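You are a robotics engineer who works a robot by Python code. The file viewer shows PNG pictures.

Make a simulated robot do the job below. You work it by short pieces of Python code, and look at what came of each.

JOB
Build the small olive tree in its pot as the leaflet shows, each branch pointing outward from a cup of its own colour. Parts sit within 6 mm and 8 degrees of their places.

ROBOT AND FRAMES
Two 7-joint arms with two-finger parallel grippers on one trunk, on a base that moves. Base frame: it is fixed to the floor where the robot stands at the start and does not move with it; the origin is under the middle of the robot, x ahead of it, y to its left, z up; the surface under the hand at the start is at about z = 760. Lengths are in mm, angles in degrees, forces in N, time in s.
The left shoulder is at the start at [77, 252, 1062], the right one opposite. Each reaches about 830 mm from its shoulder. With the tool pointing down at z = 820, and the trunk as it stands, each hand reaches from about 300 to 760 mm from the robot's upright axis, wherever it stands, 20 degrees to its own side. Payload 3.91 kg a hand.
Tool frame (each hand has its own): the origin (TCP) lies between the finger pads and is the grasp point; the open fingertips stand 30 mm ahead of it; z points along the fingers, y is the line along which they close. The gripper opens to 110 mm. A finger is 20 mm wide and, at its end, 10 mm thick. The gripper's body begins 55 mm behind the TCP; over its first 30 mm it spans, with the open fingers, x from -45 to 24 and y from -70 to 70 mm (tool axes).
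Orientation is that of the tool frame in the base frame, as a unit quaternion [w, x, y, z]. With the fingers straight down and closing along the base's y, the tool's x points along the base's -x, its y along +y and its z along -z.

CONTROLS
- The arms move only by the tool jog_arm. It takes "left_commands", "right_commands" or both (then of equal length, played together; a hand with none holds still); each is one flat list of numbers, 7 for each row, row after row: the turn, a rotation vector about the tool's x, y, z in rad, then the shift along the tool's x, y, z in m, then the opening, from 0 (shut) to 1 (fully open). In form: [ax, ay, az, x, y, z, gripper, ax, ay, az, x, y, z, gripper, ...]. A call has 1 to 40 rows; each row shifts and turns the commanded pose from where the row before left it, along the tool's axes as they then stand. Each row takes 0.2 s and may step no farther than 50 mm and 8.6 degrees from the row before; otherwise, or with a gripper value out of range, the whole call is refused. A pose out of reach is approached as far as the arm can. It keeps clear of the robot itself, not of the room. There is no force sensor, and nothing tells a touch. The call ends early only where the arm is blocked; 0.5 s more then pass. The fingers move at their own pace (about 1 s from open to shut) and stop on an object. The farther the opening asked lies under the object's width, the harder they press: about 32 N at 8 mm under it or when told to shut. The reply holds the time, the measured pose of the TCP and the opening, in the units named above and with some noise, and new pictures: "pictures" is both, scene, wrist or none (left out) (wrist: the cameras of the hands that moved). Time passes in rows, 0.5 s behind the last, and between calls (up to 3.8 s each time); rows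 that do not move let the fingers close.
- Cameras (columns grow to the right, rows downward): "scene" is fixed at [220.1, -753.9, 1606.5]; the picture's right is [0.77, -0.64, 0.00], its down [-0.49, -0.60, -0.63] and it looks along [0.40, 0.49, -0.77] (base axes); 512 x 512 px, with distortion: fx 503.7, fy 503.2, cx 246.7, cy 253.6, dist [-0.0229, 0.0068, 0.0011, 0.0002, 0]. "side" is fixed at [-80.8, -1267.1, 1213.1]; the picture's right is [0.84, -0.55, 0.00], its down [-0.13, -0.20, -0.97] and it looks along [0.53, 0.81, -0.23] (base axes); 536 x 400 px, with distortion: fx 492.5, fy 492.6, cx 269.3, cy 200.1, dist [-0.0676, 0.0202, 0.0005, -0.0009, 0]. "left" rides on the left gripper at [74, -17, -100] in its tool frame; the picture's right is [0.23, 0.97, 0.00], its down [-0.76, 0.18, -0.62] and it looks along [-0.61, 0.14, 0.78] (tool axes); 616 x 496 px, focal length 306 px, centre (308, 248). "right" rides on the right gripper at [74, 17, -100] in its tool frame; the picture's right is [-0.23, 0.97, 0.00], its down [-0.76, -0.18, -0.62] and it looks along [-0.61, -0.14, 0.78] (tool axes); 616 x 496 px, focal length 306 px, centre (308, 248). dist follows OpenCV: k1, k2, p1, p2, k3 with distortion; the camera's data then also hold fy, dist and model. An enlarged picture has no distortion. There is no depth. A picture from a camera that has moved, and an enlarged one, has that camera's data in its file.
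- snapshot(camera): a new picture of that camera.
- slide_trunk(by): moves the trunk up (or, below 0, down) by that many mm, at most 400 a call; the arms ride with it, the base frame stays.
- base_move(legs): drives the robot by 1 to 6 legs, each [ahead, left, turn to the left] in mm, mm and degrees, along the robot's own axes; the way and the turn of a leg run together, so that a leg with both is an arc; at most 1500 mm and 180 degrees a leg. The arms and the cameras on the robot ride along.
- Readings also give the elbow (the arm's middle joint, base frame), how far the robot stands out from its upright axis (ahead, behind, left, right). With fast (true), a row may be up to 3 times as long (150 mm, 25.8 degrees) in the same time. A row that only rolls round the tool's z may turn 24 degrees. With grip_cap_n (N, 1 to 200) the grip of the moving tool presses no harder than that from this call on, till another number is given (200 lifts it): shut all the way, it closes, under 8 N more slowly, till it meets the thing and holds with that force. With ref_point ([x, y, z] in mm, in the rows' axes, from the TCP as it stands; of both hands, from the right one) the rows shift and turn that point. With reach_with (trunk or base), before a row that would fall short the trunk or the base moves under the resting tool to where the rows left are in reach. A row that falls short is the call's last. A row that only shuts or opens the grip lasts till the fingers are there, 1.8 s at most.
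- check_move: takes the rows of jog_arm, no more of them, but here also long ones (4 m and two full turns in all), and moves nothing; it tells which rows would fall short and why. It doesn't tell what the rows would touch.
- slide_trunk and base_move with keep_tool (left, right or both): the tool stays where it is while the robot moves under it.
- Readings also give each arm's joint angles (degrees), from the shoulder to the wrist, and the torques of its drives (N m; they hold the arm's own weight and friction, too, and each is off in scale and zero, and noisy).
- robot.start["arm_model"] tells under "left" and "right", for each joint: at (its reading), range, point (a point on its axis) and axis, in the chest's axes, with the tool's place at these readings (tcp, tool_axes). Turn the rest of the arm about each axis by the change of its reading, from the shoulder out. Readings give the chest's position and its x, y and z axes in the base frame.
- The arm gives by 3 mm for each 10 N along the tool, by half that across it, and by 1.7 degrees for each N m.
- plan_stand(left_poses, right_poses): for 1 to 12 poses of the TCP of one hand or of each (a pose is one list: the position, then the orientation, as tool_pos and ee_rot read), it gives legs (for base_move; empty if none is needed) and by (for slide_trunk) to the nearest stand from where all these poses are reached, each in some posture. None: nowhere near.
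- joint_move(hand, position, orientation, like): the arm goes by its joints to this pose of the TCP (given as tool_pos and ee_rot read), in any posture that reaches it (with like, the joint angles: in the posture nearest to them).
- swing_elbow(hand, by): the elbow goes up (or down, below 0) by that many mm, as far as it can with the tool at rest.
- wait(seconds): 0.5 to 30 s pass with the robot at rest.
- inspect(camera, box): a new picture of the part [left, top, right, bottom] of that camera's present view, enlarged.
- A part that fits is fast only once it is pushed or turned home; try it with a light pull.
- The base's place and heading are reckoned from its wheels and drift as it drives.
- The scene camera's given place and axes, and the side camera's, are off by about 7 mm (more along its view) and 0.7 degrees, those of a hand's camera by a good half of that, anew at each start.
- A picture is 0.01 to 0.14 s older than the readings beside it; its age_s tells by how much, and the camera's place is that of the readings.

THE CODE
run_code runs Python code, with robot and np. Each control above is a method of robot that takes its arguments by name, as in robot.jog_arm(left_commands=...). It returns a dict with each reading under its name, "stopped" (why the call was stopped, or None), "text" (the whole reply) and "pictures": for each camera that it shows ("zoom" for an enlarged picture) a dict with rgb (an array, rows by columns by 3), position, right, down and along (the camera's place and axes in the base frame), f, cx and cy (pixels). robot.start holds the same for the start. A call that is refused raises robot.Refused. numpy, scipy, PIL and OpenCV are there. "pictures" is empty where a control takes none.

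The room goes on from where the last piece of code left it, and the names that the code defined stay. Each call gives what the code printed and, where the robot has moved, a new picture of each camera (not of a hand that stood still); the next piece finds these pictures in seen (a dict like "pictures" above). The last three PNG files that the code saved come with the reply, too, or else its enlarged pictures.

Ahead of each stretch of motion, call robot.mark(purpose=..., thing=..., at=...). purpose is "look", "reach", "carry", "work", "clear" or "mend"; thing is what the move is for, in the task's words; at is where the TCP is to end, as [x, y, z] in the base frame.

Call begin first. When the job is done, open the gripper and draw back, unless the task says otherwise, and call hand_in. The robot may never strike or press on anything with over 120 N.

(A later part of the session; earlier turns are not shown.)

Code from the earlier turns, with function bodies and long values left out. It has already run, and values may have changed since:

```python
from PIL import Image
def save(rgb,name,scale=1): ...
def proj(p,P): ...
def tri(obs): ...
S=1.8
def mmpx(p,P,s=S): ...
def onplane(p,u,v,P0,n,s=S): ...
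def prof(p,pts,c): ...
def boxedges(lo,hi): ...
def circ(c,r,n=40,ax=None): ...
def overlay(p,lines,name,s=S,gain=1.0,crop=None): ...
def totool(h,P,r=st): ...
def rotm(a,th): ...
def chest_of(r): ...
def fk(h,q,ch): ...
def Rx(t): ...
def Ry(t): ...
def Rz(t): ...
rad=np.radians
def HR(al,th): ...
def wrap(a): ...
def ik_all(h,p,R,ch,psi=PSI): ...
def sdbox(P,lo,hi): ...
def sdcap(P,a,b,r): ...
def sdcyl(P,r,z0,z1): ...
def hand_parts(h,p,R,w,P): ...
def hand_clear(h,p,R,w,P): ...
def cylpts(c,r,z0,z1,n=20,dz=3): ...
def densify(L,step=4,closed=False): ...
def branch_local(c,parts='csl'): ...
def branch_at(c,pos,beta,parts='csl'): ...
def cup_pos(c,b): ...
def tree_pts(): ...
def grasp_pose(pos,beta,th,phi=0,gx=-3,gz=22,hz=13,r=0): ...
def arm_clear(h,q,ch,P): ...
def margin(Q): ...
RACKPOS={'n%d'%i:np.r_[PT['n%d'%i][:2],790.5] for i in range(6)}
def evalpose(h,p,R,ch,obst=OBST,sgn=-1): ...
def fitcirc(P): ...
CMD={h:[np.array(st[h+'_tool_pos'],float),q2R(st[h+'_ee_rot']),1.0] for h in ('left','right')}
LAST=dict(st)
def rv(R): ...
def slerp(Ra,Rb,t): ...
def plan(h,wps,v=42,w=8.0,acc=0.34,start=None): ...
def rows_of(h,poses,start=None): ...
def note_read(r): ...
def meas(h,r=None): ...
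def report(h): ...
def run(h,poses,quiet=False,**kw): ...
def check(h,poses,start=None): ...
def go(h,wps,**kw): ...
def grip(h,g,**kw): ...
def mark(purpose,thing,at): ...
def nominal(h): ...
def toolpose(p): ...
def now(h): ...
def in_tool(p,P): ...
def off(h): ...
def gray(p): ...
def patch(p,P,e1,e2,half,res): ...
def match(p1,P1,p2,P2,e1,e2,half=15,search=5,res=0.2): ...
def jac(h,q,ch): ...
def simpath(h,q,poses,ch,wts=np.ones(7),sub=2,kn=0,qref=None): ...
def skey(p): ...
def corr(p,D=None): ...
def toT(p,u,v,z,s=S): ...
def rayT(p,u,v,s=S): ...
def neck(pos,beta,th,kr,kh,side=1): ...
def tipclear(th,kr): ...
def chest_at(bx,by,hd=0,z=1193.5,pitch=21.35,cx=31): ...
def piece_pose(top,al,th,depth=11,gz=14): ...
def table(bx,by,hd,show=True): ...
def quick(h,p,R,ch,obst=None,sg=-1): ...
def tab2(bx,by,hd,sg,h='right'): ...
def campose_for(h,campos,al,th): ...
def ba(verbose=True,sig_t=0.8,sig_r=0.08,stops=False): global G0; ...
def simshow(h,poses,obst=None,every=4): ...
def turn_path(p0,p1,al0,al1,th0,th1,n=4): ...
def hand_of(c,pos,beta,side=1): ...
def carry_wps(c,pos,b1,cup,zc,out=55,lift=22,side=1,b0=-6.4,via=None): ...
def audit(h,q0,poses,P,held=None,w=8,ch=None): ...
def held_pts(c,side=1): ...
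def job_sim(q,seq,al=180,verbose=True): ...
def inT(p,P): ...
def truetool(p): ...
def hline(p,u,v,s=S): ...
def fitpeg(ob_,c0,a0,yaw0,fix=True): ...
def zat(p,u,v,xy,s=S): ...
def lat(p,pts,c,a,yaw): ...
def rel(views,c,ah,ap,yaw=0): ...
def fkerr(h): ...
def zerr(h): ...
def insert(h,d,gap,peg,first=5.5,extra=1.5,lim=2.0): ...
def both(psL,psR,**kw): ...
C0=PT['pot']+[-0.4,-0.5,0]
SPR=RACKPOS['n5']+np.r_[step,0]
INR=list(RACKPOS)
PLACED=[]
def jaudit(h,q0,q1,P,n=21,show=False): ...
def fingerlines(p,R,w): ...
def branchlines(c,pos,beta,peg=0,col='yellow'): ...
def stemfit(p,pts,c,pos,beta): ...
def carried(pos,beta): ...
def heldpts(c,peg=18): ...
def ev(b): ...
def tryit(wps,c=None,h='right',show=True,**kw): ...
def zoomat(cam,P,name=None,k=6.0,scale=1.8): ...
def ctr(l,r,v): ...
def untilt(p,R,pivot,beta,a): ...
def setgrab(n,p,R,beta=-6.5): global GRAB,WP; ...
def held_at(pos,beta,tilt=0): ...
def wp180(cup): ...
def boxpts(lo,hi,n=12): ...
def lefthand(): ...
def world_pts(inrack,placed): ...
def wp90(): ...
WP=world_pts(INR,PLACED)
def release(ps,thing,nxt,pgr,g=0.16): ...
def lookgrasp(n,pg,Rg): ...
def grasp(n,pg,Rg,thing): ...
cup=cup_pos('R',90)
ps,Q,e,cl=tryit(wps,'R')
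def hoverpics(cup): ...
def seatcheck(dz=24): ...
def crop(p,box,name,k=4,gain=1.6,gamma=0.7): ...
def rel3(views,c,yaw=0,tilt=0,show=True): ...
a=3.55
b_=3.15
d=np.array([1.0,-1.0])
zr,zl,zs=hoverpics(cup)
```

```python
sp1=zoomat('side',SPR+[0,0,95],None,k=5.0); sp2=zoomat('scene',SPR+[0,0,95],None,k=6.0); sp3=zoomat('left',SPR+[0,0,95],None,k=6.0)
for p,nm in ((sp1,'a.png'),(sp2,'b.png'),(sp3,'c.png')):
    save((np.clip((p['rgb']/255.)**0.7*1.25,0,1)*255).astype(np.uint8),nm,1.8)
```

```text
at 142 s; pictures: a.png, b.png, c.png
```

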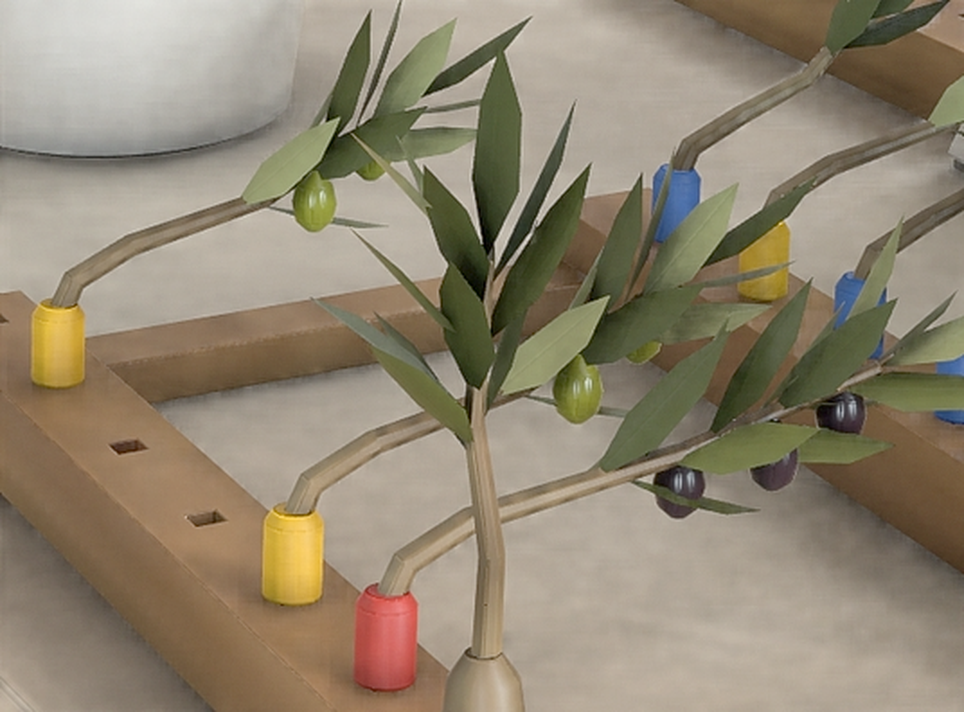

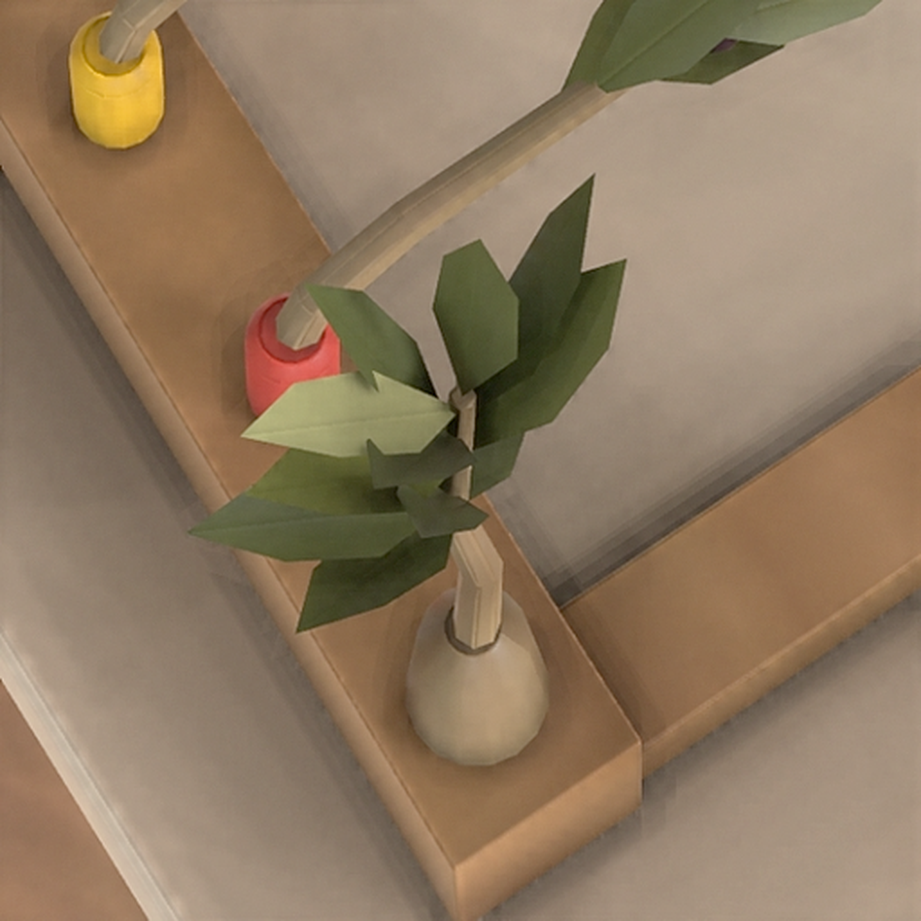

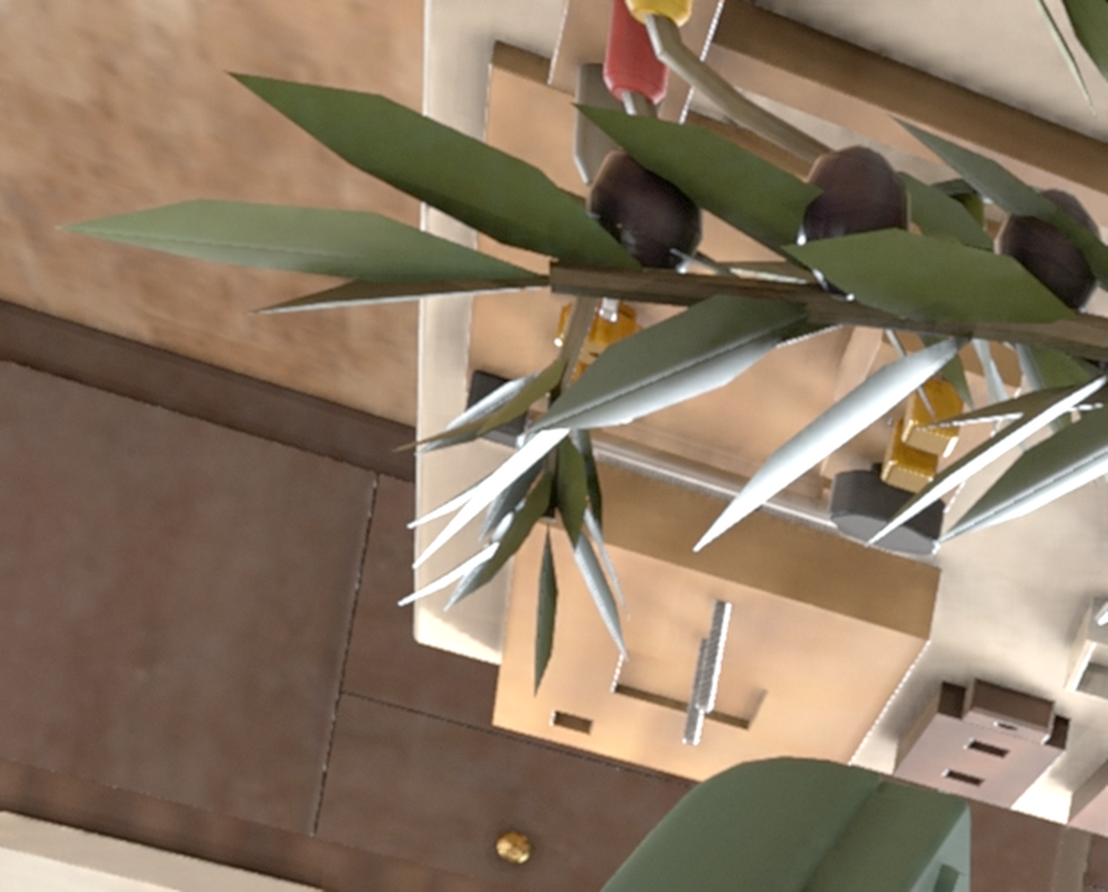

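```python
SC={'A':(594,175),'B':(627,260),'C':(478,240),'D':(308,286),'E':(243,436),'F':(189,531),'G':(297,631),'H':(367,440),'I':(398,486),'J':(250,492),'K':(524,433),'top':(463,397),'neck':(476,635)}
SD=[(501,50),(576,102),(591,164),(352,133),(424,166),(352,230),(312,299),(371,346),(450,262),(398,138),(527,308),(375,313),(492,252),(487,653)]
for k,uv in SC.items():
    r=[]
    for s_ in SD:
        X,e_=tri([(corr(sp2),*uv,S),(corr(sp1),*s_,S)]); r.append((float(np.max(e_)),s_,(X-SPR).round(0)))
    r.sort(key=lambda x:x[0]); print(k,[(round(a,1),b,c) for a,b,c in r[:2]])
```

```text
A [(0.1, (576, 102), array([ 25.,   2., 145.])), (1.4, (591, 164), array([ 30.,   7., 129.]))]
B [(0.0, (591, 164), array([ 24.,  -5., 134.])), (1.3, (576, 102), array([ 19.,  -9., 149.]))]
C [(0.1, (501, 50), array([  5.,   0., 160.])), (1.5, (492, 252), array([ 15.,  17., 109.]))]
D [(0.0, (398, 138), array([-10.,  16., 140.])), (2.6, (375, 313), array([-4., 32., 95.]))]
E [(0.3, (352, 133), array([-29.,   4., 147.])), (0.3, (352, 230), array([-25.,  11., 124.]))]
F [(0.3, (312, 299), array([-35.,  10., 111.])), (4.1, (352, 133), array([-38.,  -4., 151.]))]
G [(0.3, (371, 346), array([-31.,  -7., 105.])), (0.7, (375, 313), array([-32.,  -9., 113.]))]
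H [(0.1, (424, 166), array([-16.,  -4., 140.])), (2.4, (398, 138), array([-20.,  -5., 147.]))]
I [(1.1, (450, 262), array([-12.,  -5., 119.])), (1.4, (424, 166), array([-18., -11., 142.]))]
J [(0.2, (352, 133), array([-32.,  -3., 150.])), (0.3, (352, 230), array([-29.,   4., 127.]))]
K [(0.6, (527, 308), array([  7.,  -6., 106.])), (1.2, (501, 50), array([ -8., -23., 168.]))]
top [(0.7, (492, 252), array([  1.,  -1., 117.])), (0.9, (487, 653), array([22., 32., 10.]))]
neck [(0.2, (487, 653), array([-0., -1., 28.])), (1.6, (492, 252), array([-17., -28., 129.]))]
at 142 s; pictures: none, as the robot has not moved
```

```python
TIPS=[((25,2,145),(1,0,110)),((24,-5,134),(1,-1,100)),((5,0,160),(1,-1,117)),((-10,16,140),(1,0,105)),((-29,4,147),(0,0,113)),((-35,10,111),(-2,0,80)),((-31,-7,105),(-3,0,75)),((-16,-4,140),(0,0,100)),((-12,-5,119),(-1,0,85)),((-29,4,127),(-1,0,95)),((7,-6,106),(-2,0,80))]
def sprig_local():
    P=[cylpts((0,0),9.8,0,20,12,4),cylpts((0,0),7,20,28,12,4),cylpts((0,0),4,28,117,6,5)]
    for t,b in TIPS:
        t=np.array(t,float);b=np.array(b,float); u=(t-b)/np.linalg.norm(t-b); s=np.cross(u,[0,0,1.]); s/=np.linalg.norm(s)
        for f in np.linspace(0,1,9):
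            w=6*min(1,3*f,2.5*(1-f)); P.append(np.array([b+(t-b)*f+s*w*k for k in (-1,0,1)]))
    return np.concatenate(P)
SPRIGPTS=sprig_local()+SPR
PLACED.append(('R',90)); WP=world_pts(INR,PLACED)
p0,R0,_=CMD['right']
pg,Rg=hand_of('R',RACKPOS['n5'],-6.4); pre=pg-Rg[:,2]*30
wps=[dict(p=p0-R0[:,2]*22+[0,0,4],g=0.16,b=12,v=20),
     dict(p=p0+[-22,38,72],R=HR(88,27),g=0.18,b=30,v=35),
     dict(p=np.array([488,50,1118.]),R=HR(78,27),g=0.22,b=45),
     dict(p=np.array([470,-90,1110.]),R=HR(55,27),g=0.22,b=80),
     dict(p=np.array([470,-330,1030.]),R=HR(14,28),g=0.22,b=80),
     dict(p=pg-Rg[:,2]*95+[0,14,15],R=HR(-6.4,29),b=40),
     dict(p=pre,R=Rg,v=30)]
ps,Q,e,cl=tryit(wps,start=(p0,R0,0.16))
t=check('right',ps)
print(hand_clear('right',pg,Rg,17.6,SPRIGPTS),[min(hand_clear('right',pg+[0,0,z],Rg,5.5,SPRIGPTS).values()) for z in range(0,70,10)])
```

```text
24 rows; err [0. 0.] end q [ 131.   74. -147.   83.  -74.   83.    7.] elbow [ 261. -490. 1205.] min margin 0.0
[[  5   6  17  33  31  27  25  31  27  26  49  86 132 141 130 118 101  74  57  41  31  26  13  12]
 [ 50  65  85  96 113 132 119 102  94  95 108 124 141 163 192 225 237 206 178 152 129 105  89  84]
 [ 99  99  99  99  99  99  99  99  99  99  99  99  99  99  99  99  99  99  99  99  99  99  99  99]]
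every row is in reach
{'fing': 24.1, 'body': 19.9, 'prot': 25.1, 'flange': 37.3, 'cam': 86.4} [19.9, 15.1, 10.3, 7.4, 6.9, 12.8, 21.5]
at 142 s; pictures: scene, side
```

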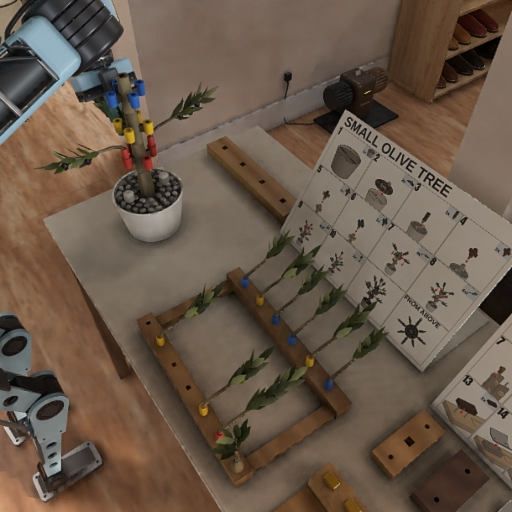

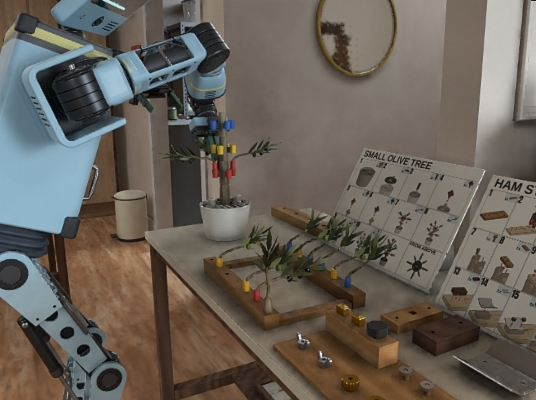

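```python
wps[1]['p']=p0+[-22,42,74]; wps[2]['p']=np.array([478,58,1122.]); wps[3]['p']=np.array([460,-90,1112.])
ps,Q,e,cl=tryit(wps,start=(p0,R0,0.16))
release(ps,'red branch','red branch',pg)
z1=lookgrasp('n5',pg,Rg)
def treepic(name='b.png',k=2.2,h=170):
    z2=zoomat('left',C0+[0,0,h],None,k=k); save(np.ascontiguousarray(z2['rgb'][::-1,::-1]),name,1.8); return z2
treepic()
z3=zoomat('side',SPR+[20,0,100],'c.png',k=3.5)
```

```text
24 rows; err [0. 0.] end q [ 131.   74. -147.   83.  -74.   83.    7.] elbow [ 261. -490. 1205.] min margin 0.0
[[  5   7  18  32  37  39  37  39  37  26  46  77 123 145 132 120 105  77  58  42  31  27  13  12]
 [ 50  65  87  92 106 132 130 109  99  96 106 123 140 160 188 220 240 210 181 154 130 106  89  84]
 [ 99  99  99  99  99  99  99  99  99  99  99  99  99  99  99  99  99  99  99  99  99  99  99  99]]
opened 17.9
right t 147.9 pos [ 420.2 -496.   862.3] err [-2.062  1.91   0.087] rot [ 0.079 -0.125 -0.135] fk [-1.187  2.099  0.232] grip 23.5 
   q [119.3, 78.9, -128.3, 84.5, -80.0, 88.5, 8.8] elbow [242.8, -495.2, 1179.1] tq [9.75, -2.34, 6.79, -1.68, 0.12, 0.61, 0.09] stopped None
at 148 s; pictures: scene, right, side, a.png, b.png, c.png
```

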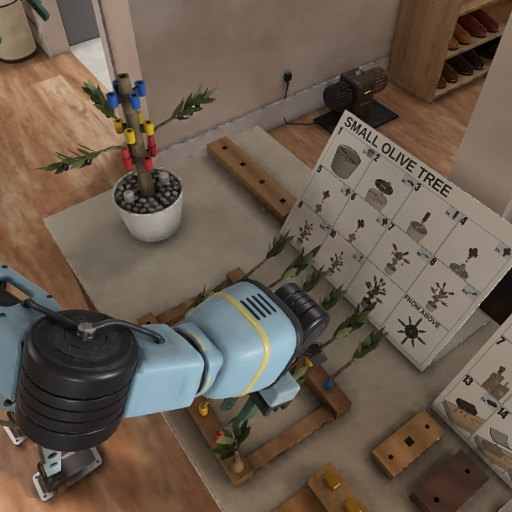

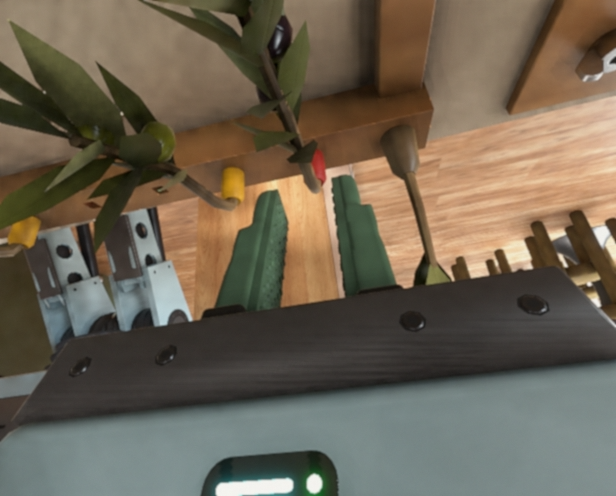

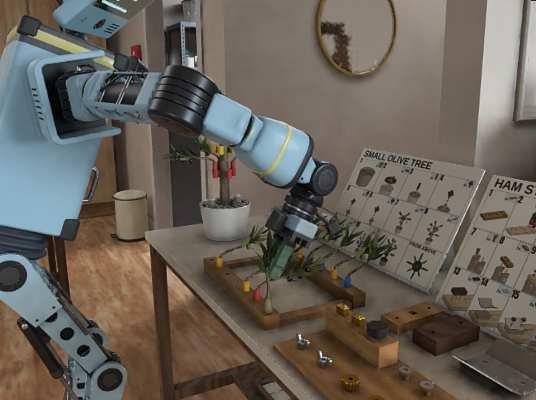

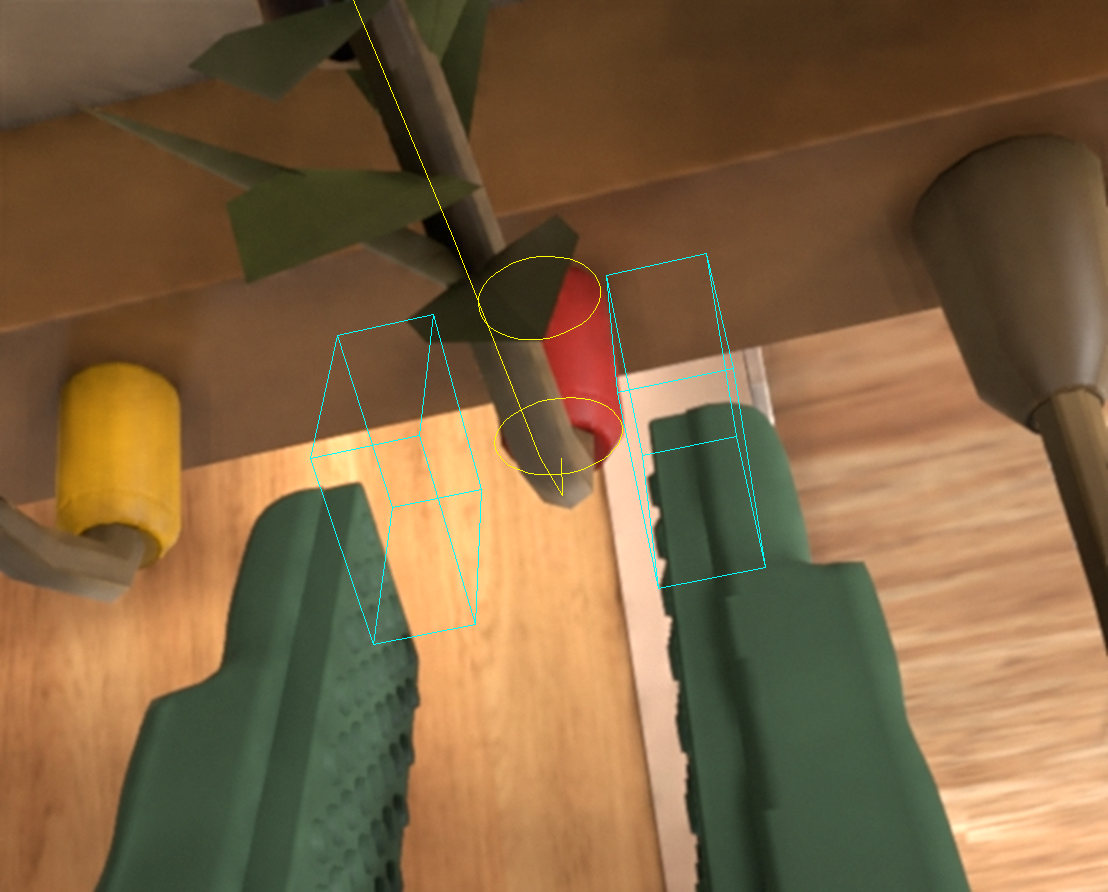

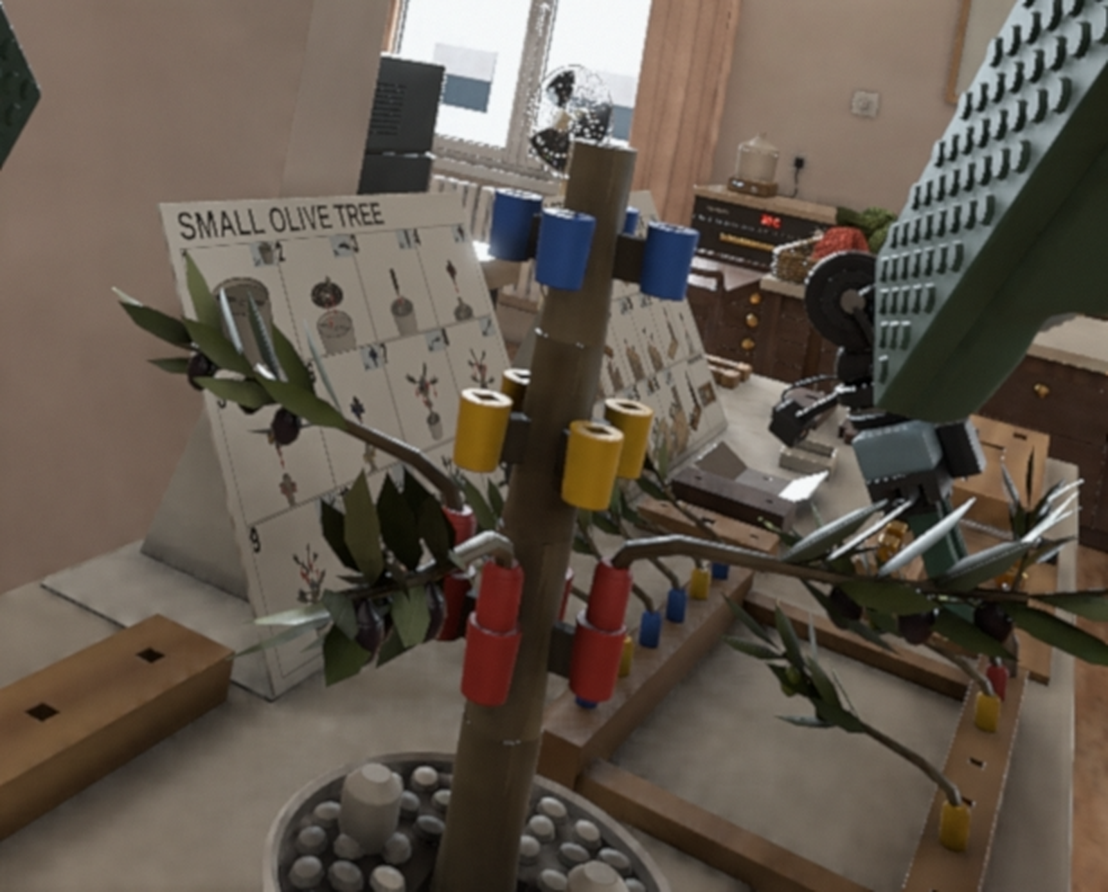

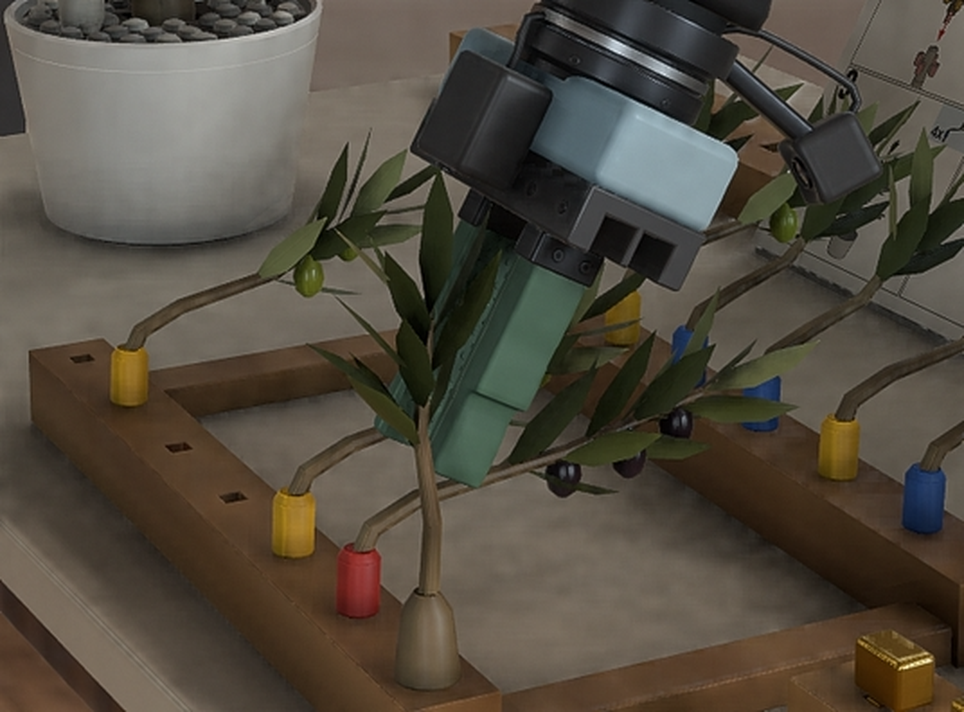

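```python
def perr(h='right'): return 0.6*fkerr(h)+0.4*(meas(h)[0]-CMD[h][0])
def grasp(n,pg,Rg,thing,bias=np.zeros(3),g=0.16):
    mark('reach',thing,pg); go('right',[dict(p=pg+bias,R=Rg,g=g)],v=18,quiet=True)
    er=perr()+bias; print('arrival error',er.round(2))
    c=bias-(0.7*er if np.linalg.norm(er)>1.2 else 0)
    run('right',[(pg+c,Rg,0.0)])
    INR.remove(n); setgrab(n,pg,Rg)
grasp('n5',pg+[0,-0.2,0.4],Rg,'red branch',bias=np.array([0.5,-0.8,0]))
pos=RACKPOS['n5']; cup=cup_pos('R',270)
wps=[dict(p=CMD['right'][0]+[0,0,25],b=3,v=18),
     dict(held_at(pos+[8,6,70],-6.5),b=30),
     dict(held_at(pos+[35,50,150],-14),b=45),
     dict(held_at([520,-250,1005],-62),b=80),
     dict(held_at(cup+[-4,-60,28],-89,1.5),b=30),
     dict(held_at(cup+[0,-20,24],-90,1.5),b=10,v=25),
     dict(held_at(cup+[0,-2.3,24],-90,1.5),v=14)]
ps,Q,e,cl=tryit(wps,'R')
t=check('right',ps)
z1=zoomat('right',RACKPOS['n5']+[3,0,15],'a.png',k=3.0)
z3=zoomat('side',SPR+[20,0,80],'c.png',k=4)
```

```text
arrival error [-0.74 -0.89 -0.89]
right t 149.7 pos [ 408.7 -497.   835.4] err [-0.127 -0.334 -1.6  ] rot [-0.018  0.132 -0.109] fk [-1.216  0.354 -1.743] grip 5.8 
   q [110.2, 79.2, -122.9, 84.1, -81.2, 85.1, 8.6] elbow [238.7, -493.5, 1170.9] tq [9.65, -0.25, 6.65, -0.88, 0.12, 0.62, 0.07] stopped None
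20 rows; err [0. 0.] end q [ 129.   45. -111.  109.  -64.   56.  144.] elbow [ 399. -389. 1260.] min margin 9.0
[[ 14   9  14  41  66  84  95 110 118 119 126 133 148 141 104  71  46  25  12   6]
 [ 58  69  86 113 142 166 180 190 200 204 205 207 209 204 170 142 123 106  97  92]
 [ 12  12   9  23  50  68  78  96  89  86  93 106 129 135  93  58  33  12   7   7]]
every row is in reach
at 150 s; pictures: scene, right, side, a.png, c.png
```

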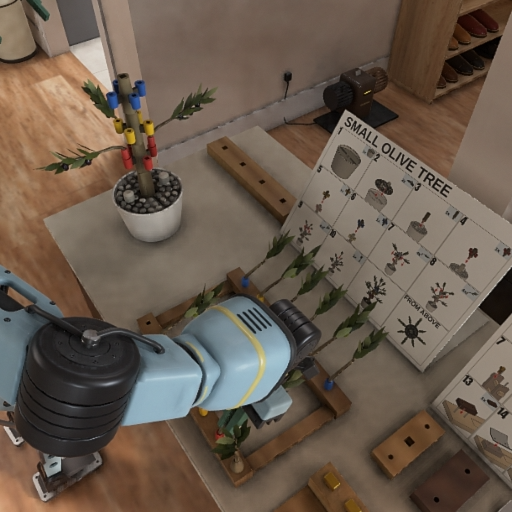

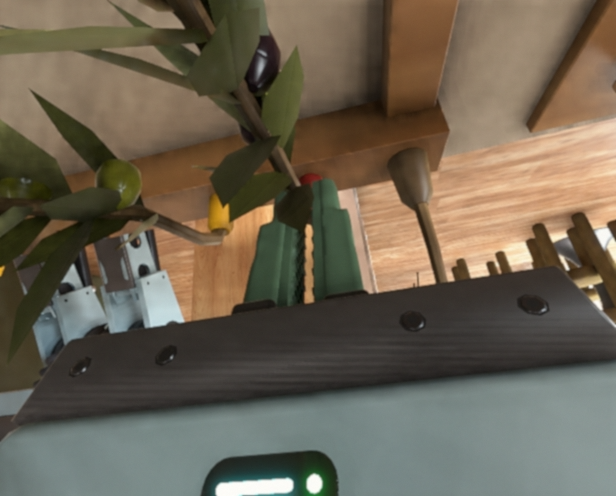

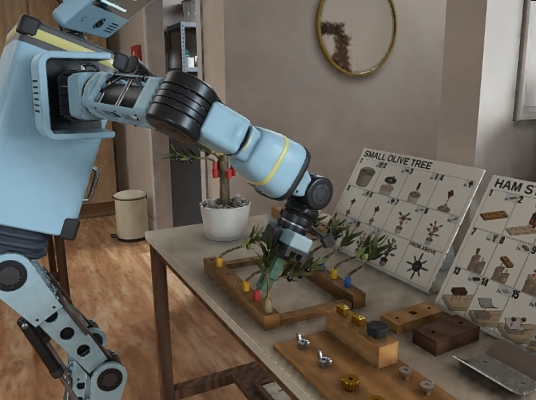

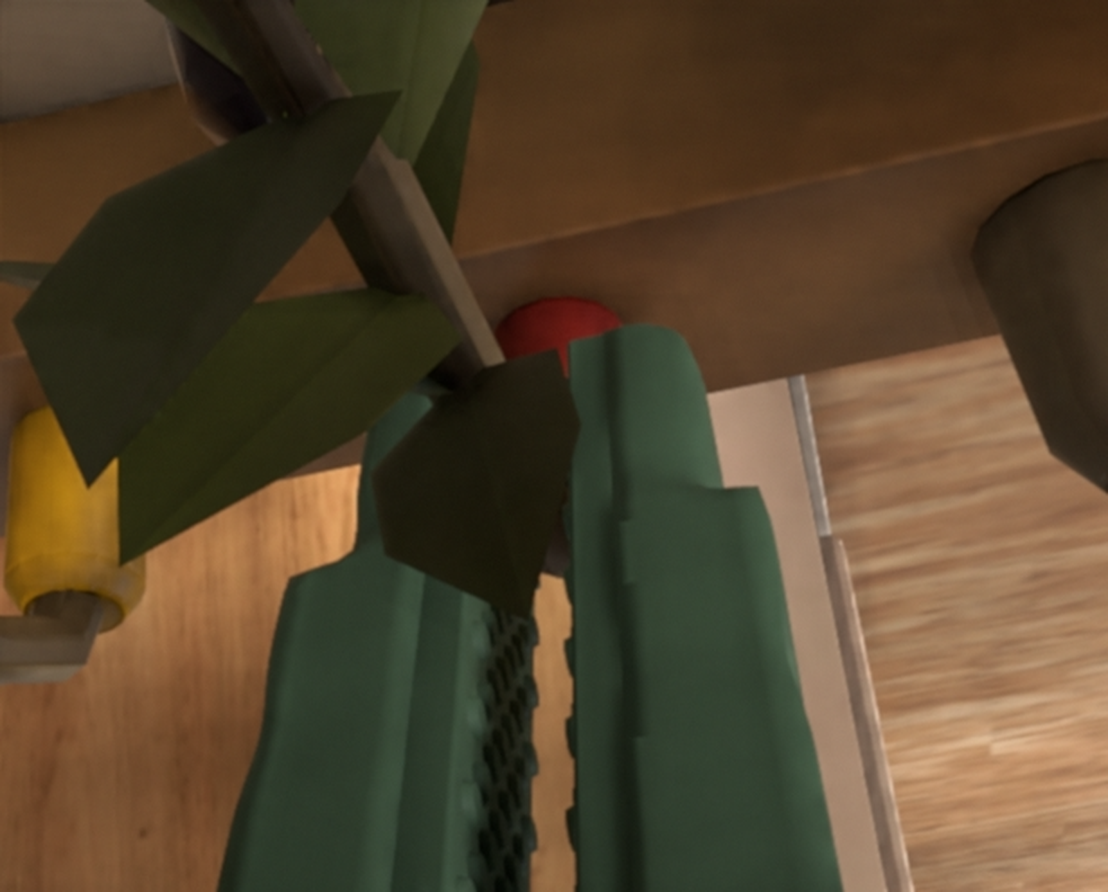

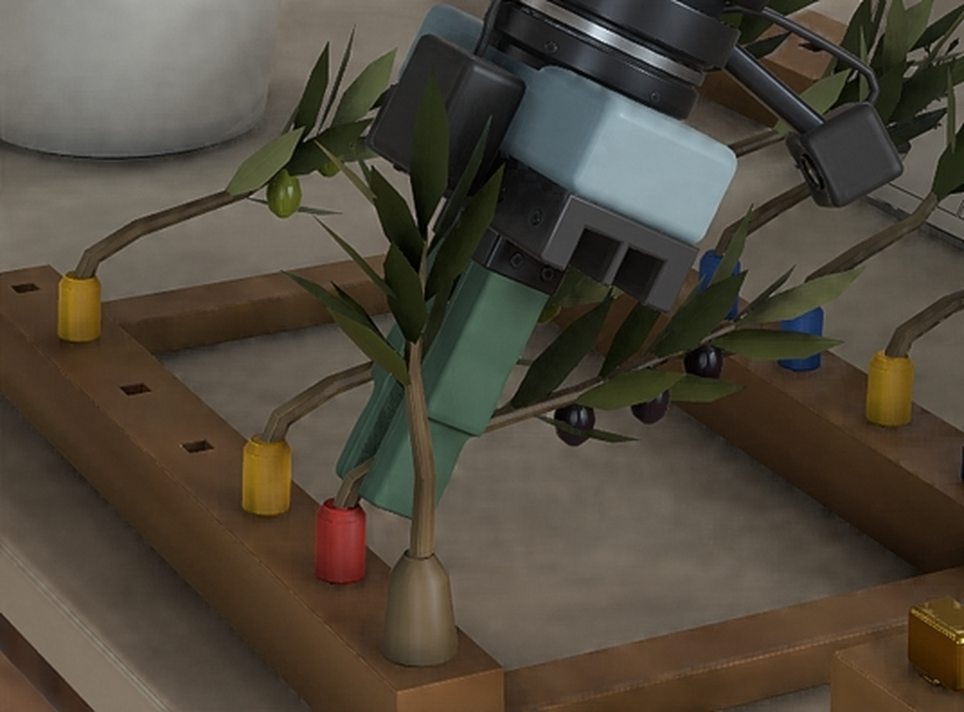

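```python
wps[1]=dict(held_at(pos+[10,0,75],-6.5),b=30); wps[2]=dict(held_at(pos+[35,45,155],-14),b=45)
ps,Q,e,cl=tryit(wps,'R')
mark('carry','red branch',ps[-1][0])
run('right',ps)
zr,zl,zs=hoverpics(cup); seatcheck()
```

```text
20 rows; err [0. 0.] end q [ 129.   45. -111.  109.  -64.   56.  144.] elbow [ 399. -389. 1260.] min margin 8.0
[[ 14   9  15  35  60  86  98 111 121 121 126 134 148 142 105  71  46  25  12   6]
 [ 58  69  86 114 143 167 181 191 201 204 206 207 209 205 171 143 123 106  97  92]
 [ 12  12  12  28  54  69  79  95  93  88  93 105 129 136  94  59  34  12   7   7]]
right t 154.1 pos [ 572.5  -53.1 1038.5] err [-0.548 -0.684  1.573] rot [ 0.061  0.391 -0.004] fk [ 0.747  1.205 -0.861] grip 5.8 
   q [130.4, 45.3, -110.3, 109.0, -63.3, 56.3, 144.2] elbow [401.1, -389.8, 1255.3] tq [15.87, -0.82, 8.47, -1.73, 0.16, -0.25, 0.07] stopped None
[[ 4.  5.  5.]
 [92. 83. 75.]] [28. 28. 28.]
at 154 s; pictures: scene, right, side, a.png, b.png, c.png
```

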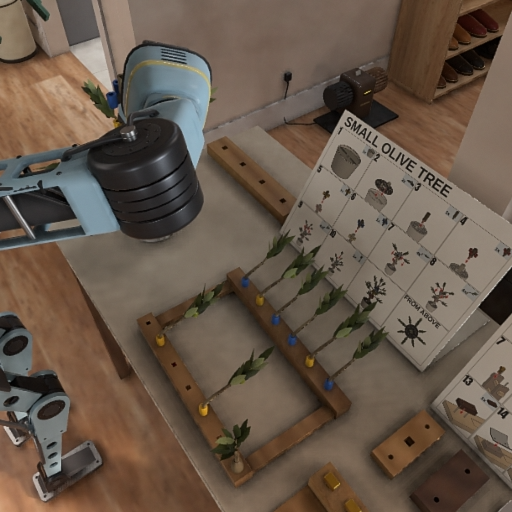

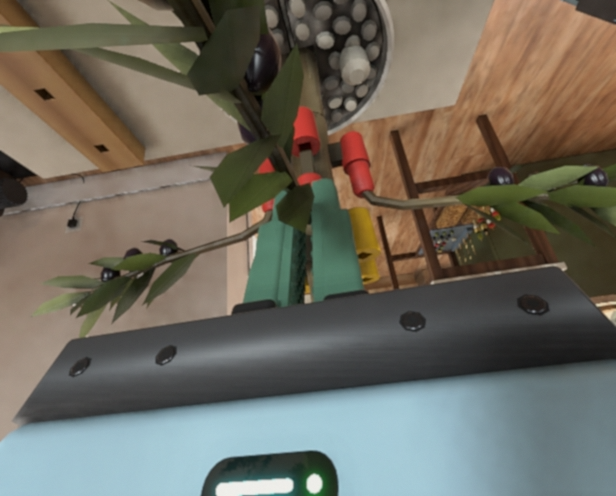

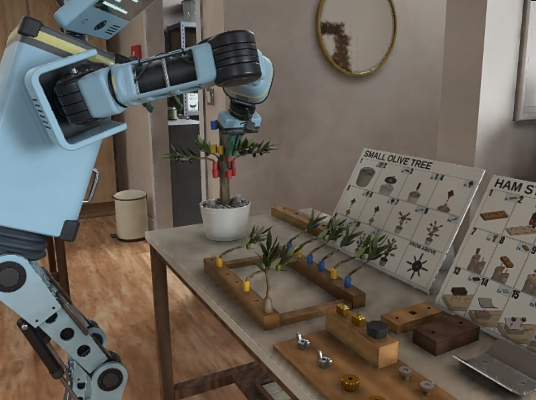

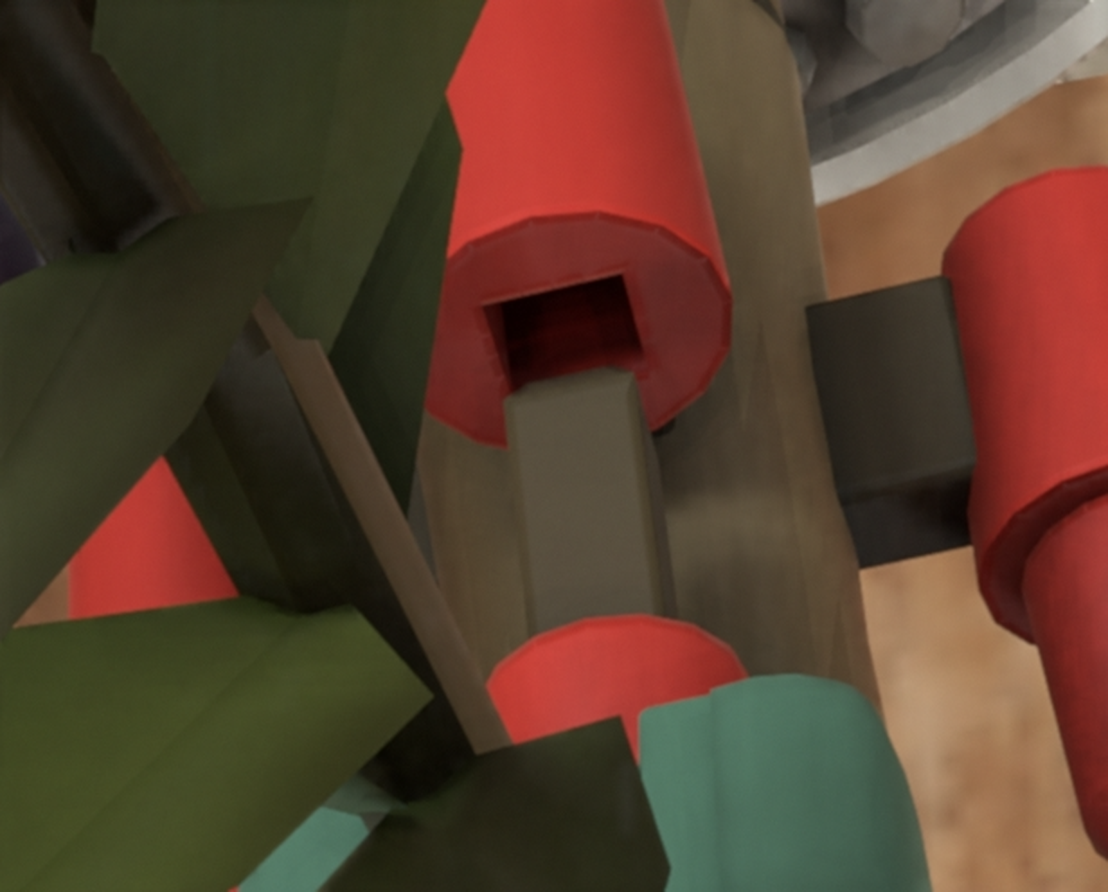

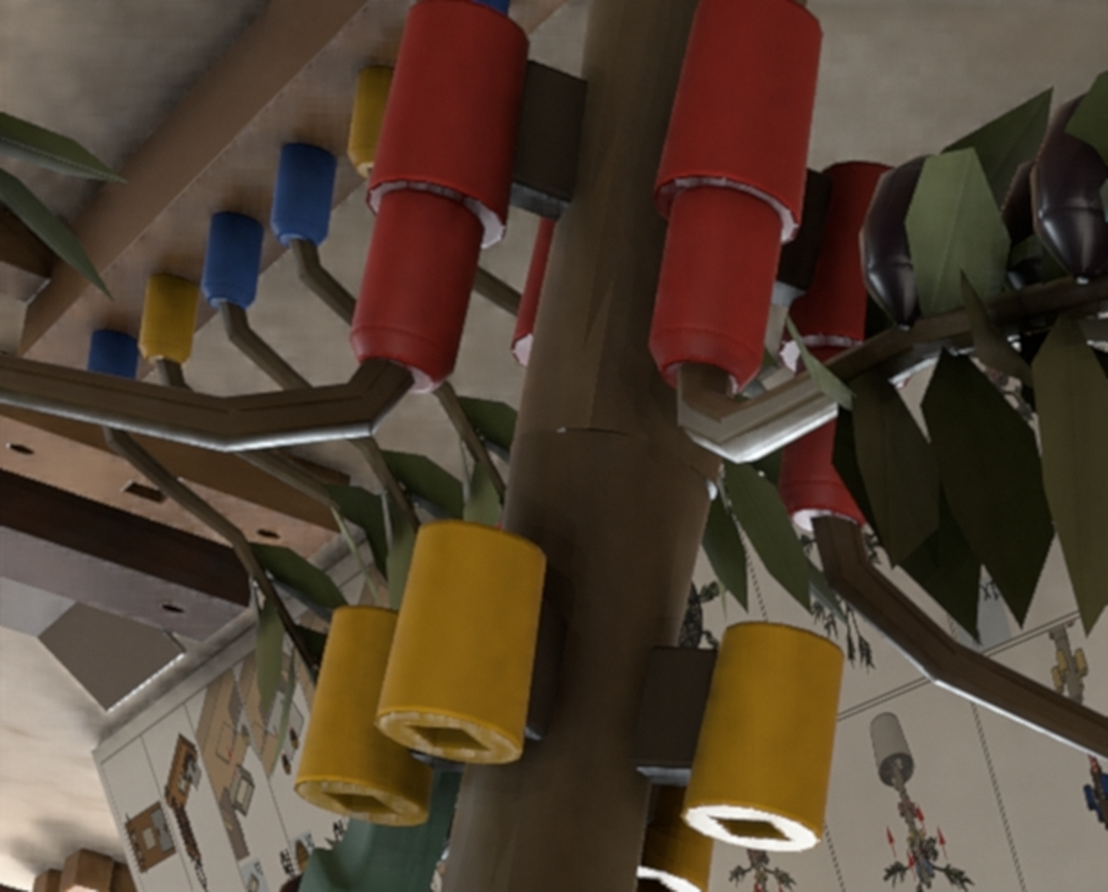

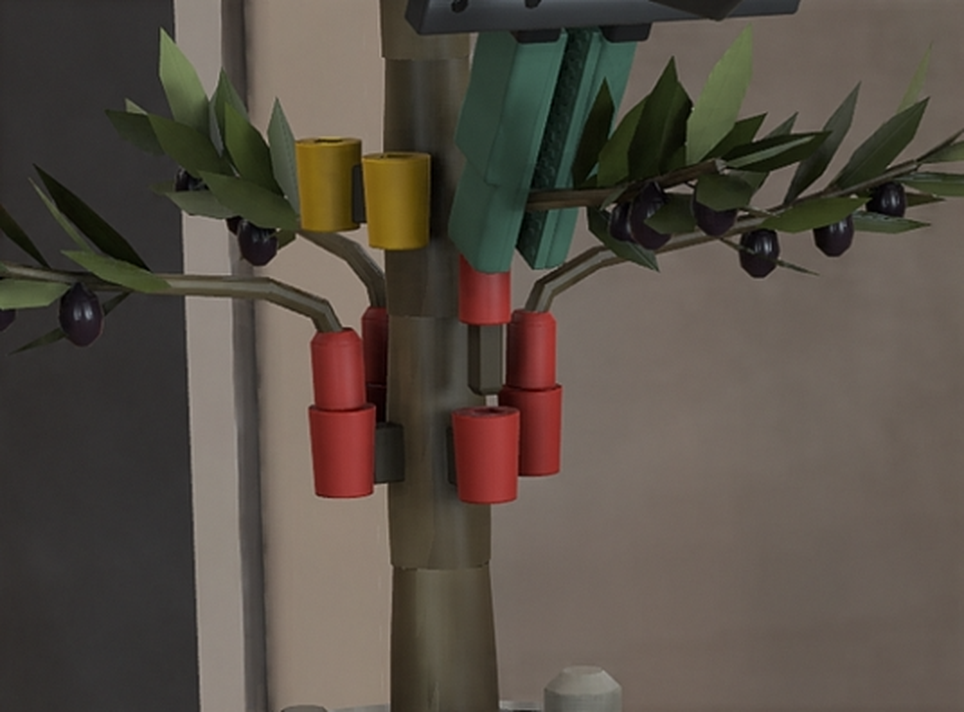

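```python
d,gap=rel3([(zr,[(483,305,(a,a,0)),(623,273,(a,-a,0))],[(505,400,(b_,b_,-18.5)),(635,374,(b_,-b_,-18.5))],1),
      (zs,[(486.5,411,(0,0,0))],[(None,321,(0,0,0)),(None,392,(0,0,-19.5)),(486,None,(0,0,-17))],1)],cup,-90)
```

```text
d [-0.05  0.13] gap 24.67 res [ 0.22 -0.02 -0.39 -0.08 -0.11  0.02 -0.17] sd [0.71 1.41 0.85]
at 154 s; pictures: none, as the robot has not moved
```

```python
mark('carry','red branch',CMD['right'][0]+[-d[0],-d[1],-24.6])
ok=insert('right',d,24.5,19.5,first=4.5,extra=0.1,lim=1.8)
zr,zl,zs=hoverpics(cup)
```

```text
right t 155.2 pos [ 573.5  -53.4 1027.2] err [ 0.4   -0.853 -0.227] rot [0.159 0.451 0.094] fk [ 0.177  0.567 -2.424] grip 5.8 
   q [129.3, 45.4, -110.8, 109.2, -64.3, 55.3, 144.0] elbow [399.7, -391.0, 1248.9] tq [16.45, -1.43, 8.35, -1.94, 0.15, -0.07, 0.18] stopped None
lag -1.62
right t 156.7 pos [ 571.9  -52.5 1013.6] err [-1.2    0.047  1.273] rot [0.317 0.293 0.056] fk [ 0.183  0.895 -1.131] grip 5.8 
   q [127.9, 45.3, -111.5, 109.3, -65.7, 53.7, 143.9] elbow [404.2, -391.2, 1245.8] tq [14.61, -1.62, 8.13, -1.43, 0.23, 0.01, 0.03] stopped None
lag at seat -0.28
at 157 s; pictures: scene, right, side, a.png, b.png, c.png
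```

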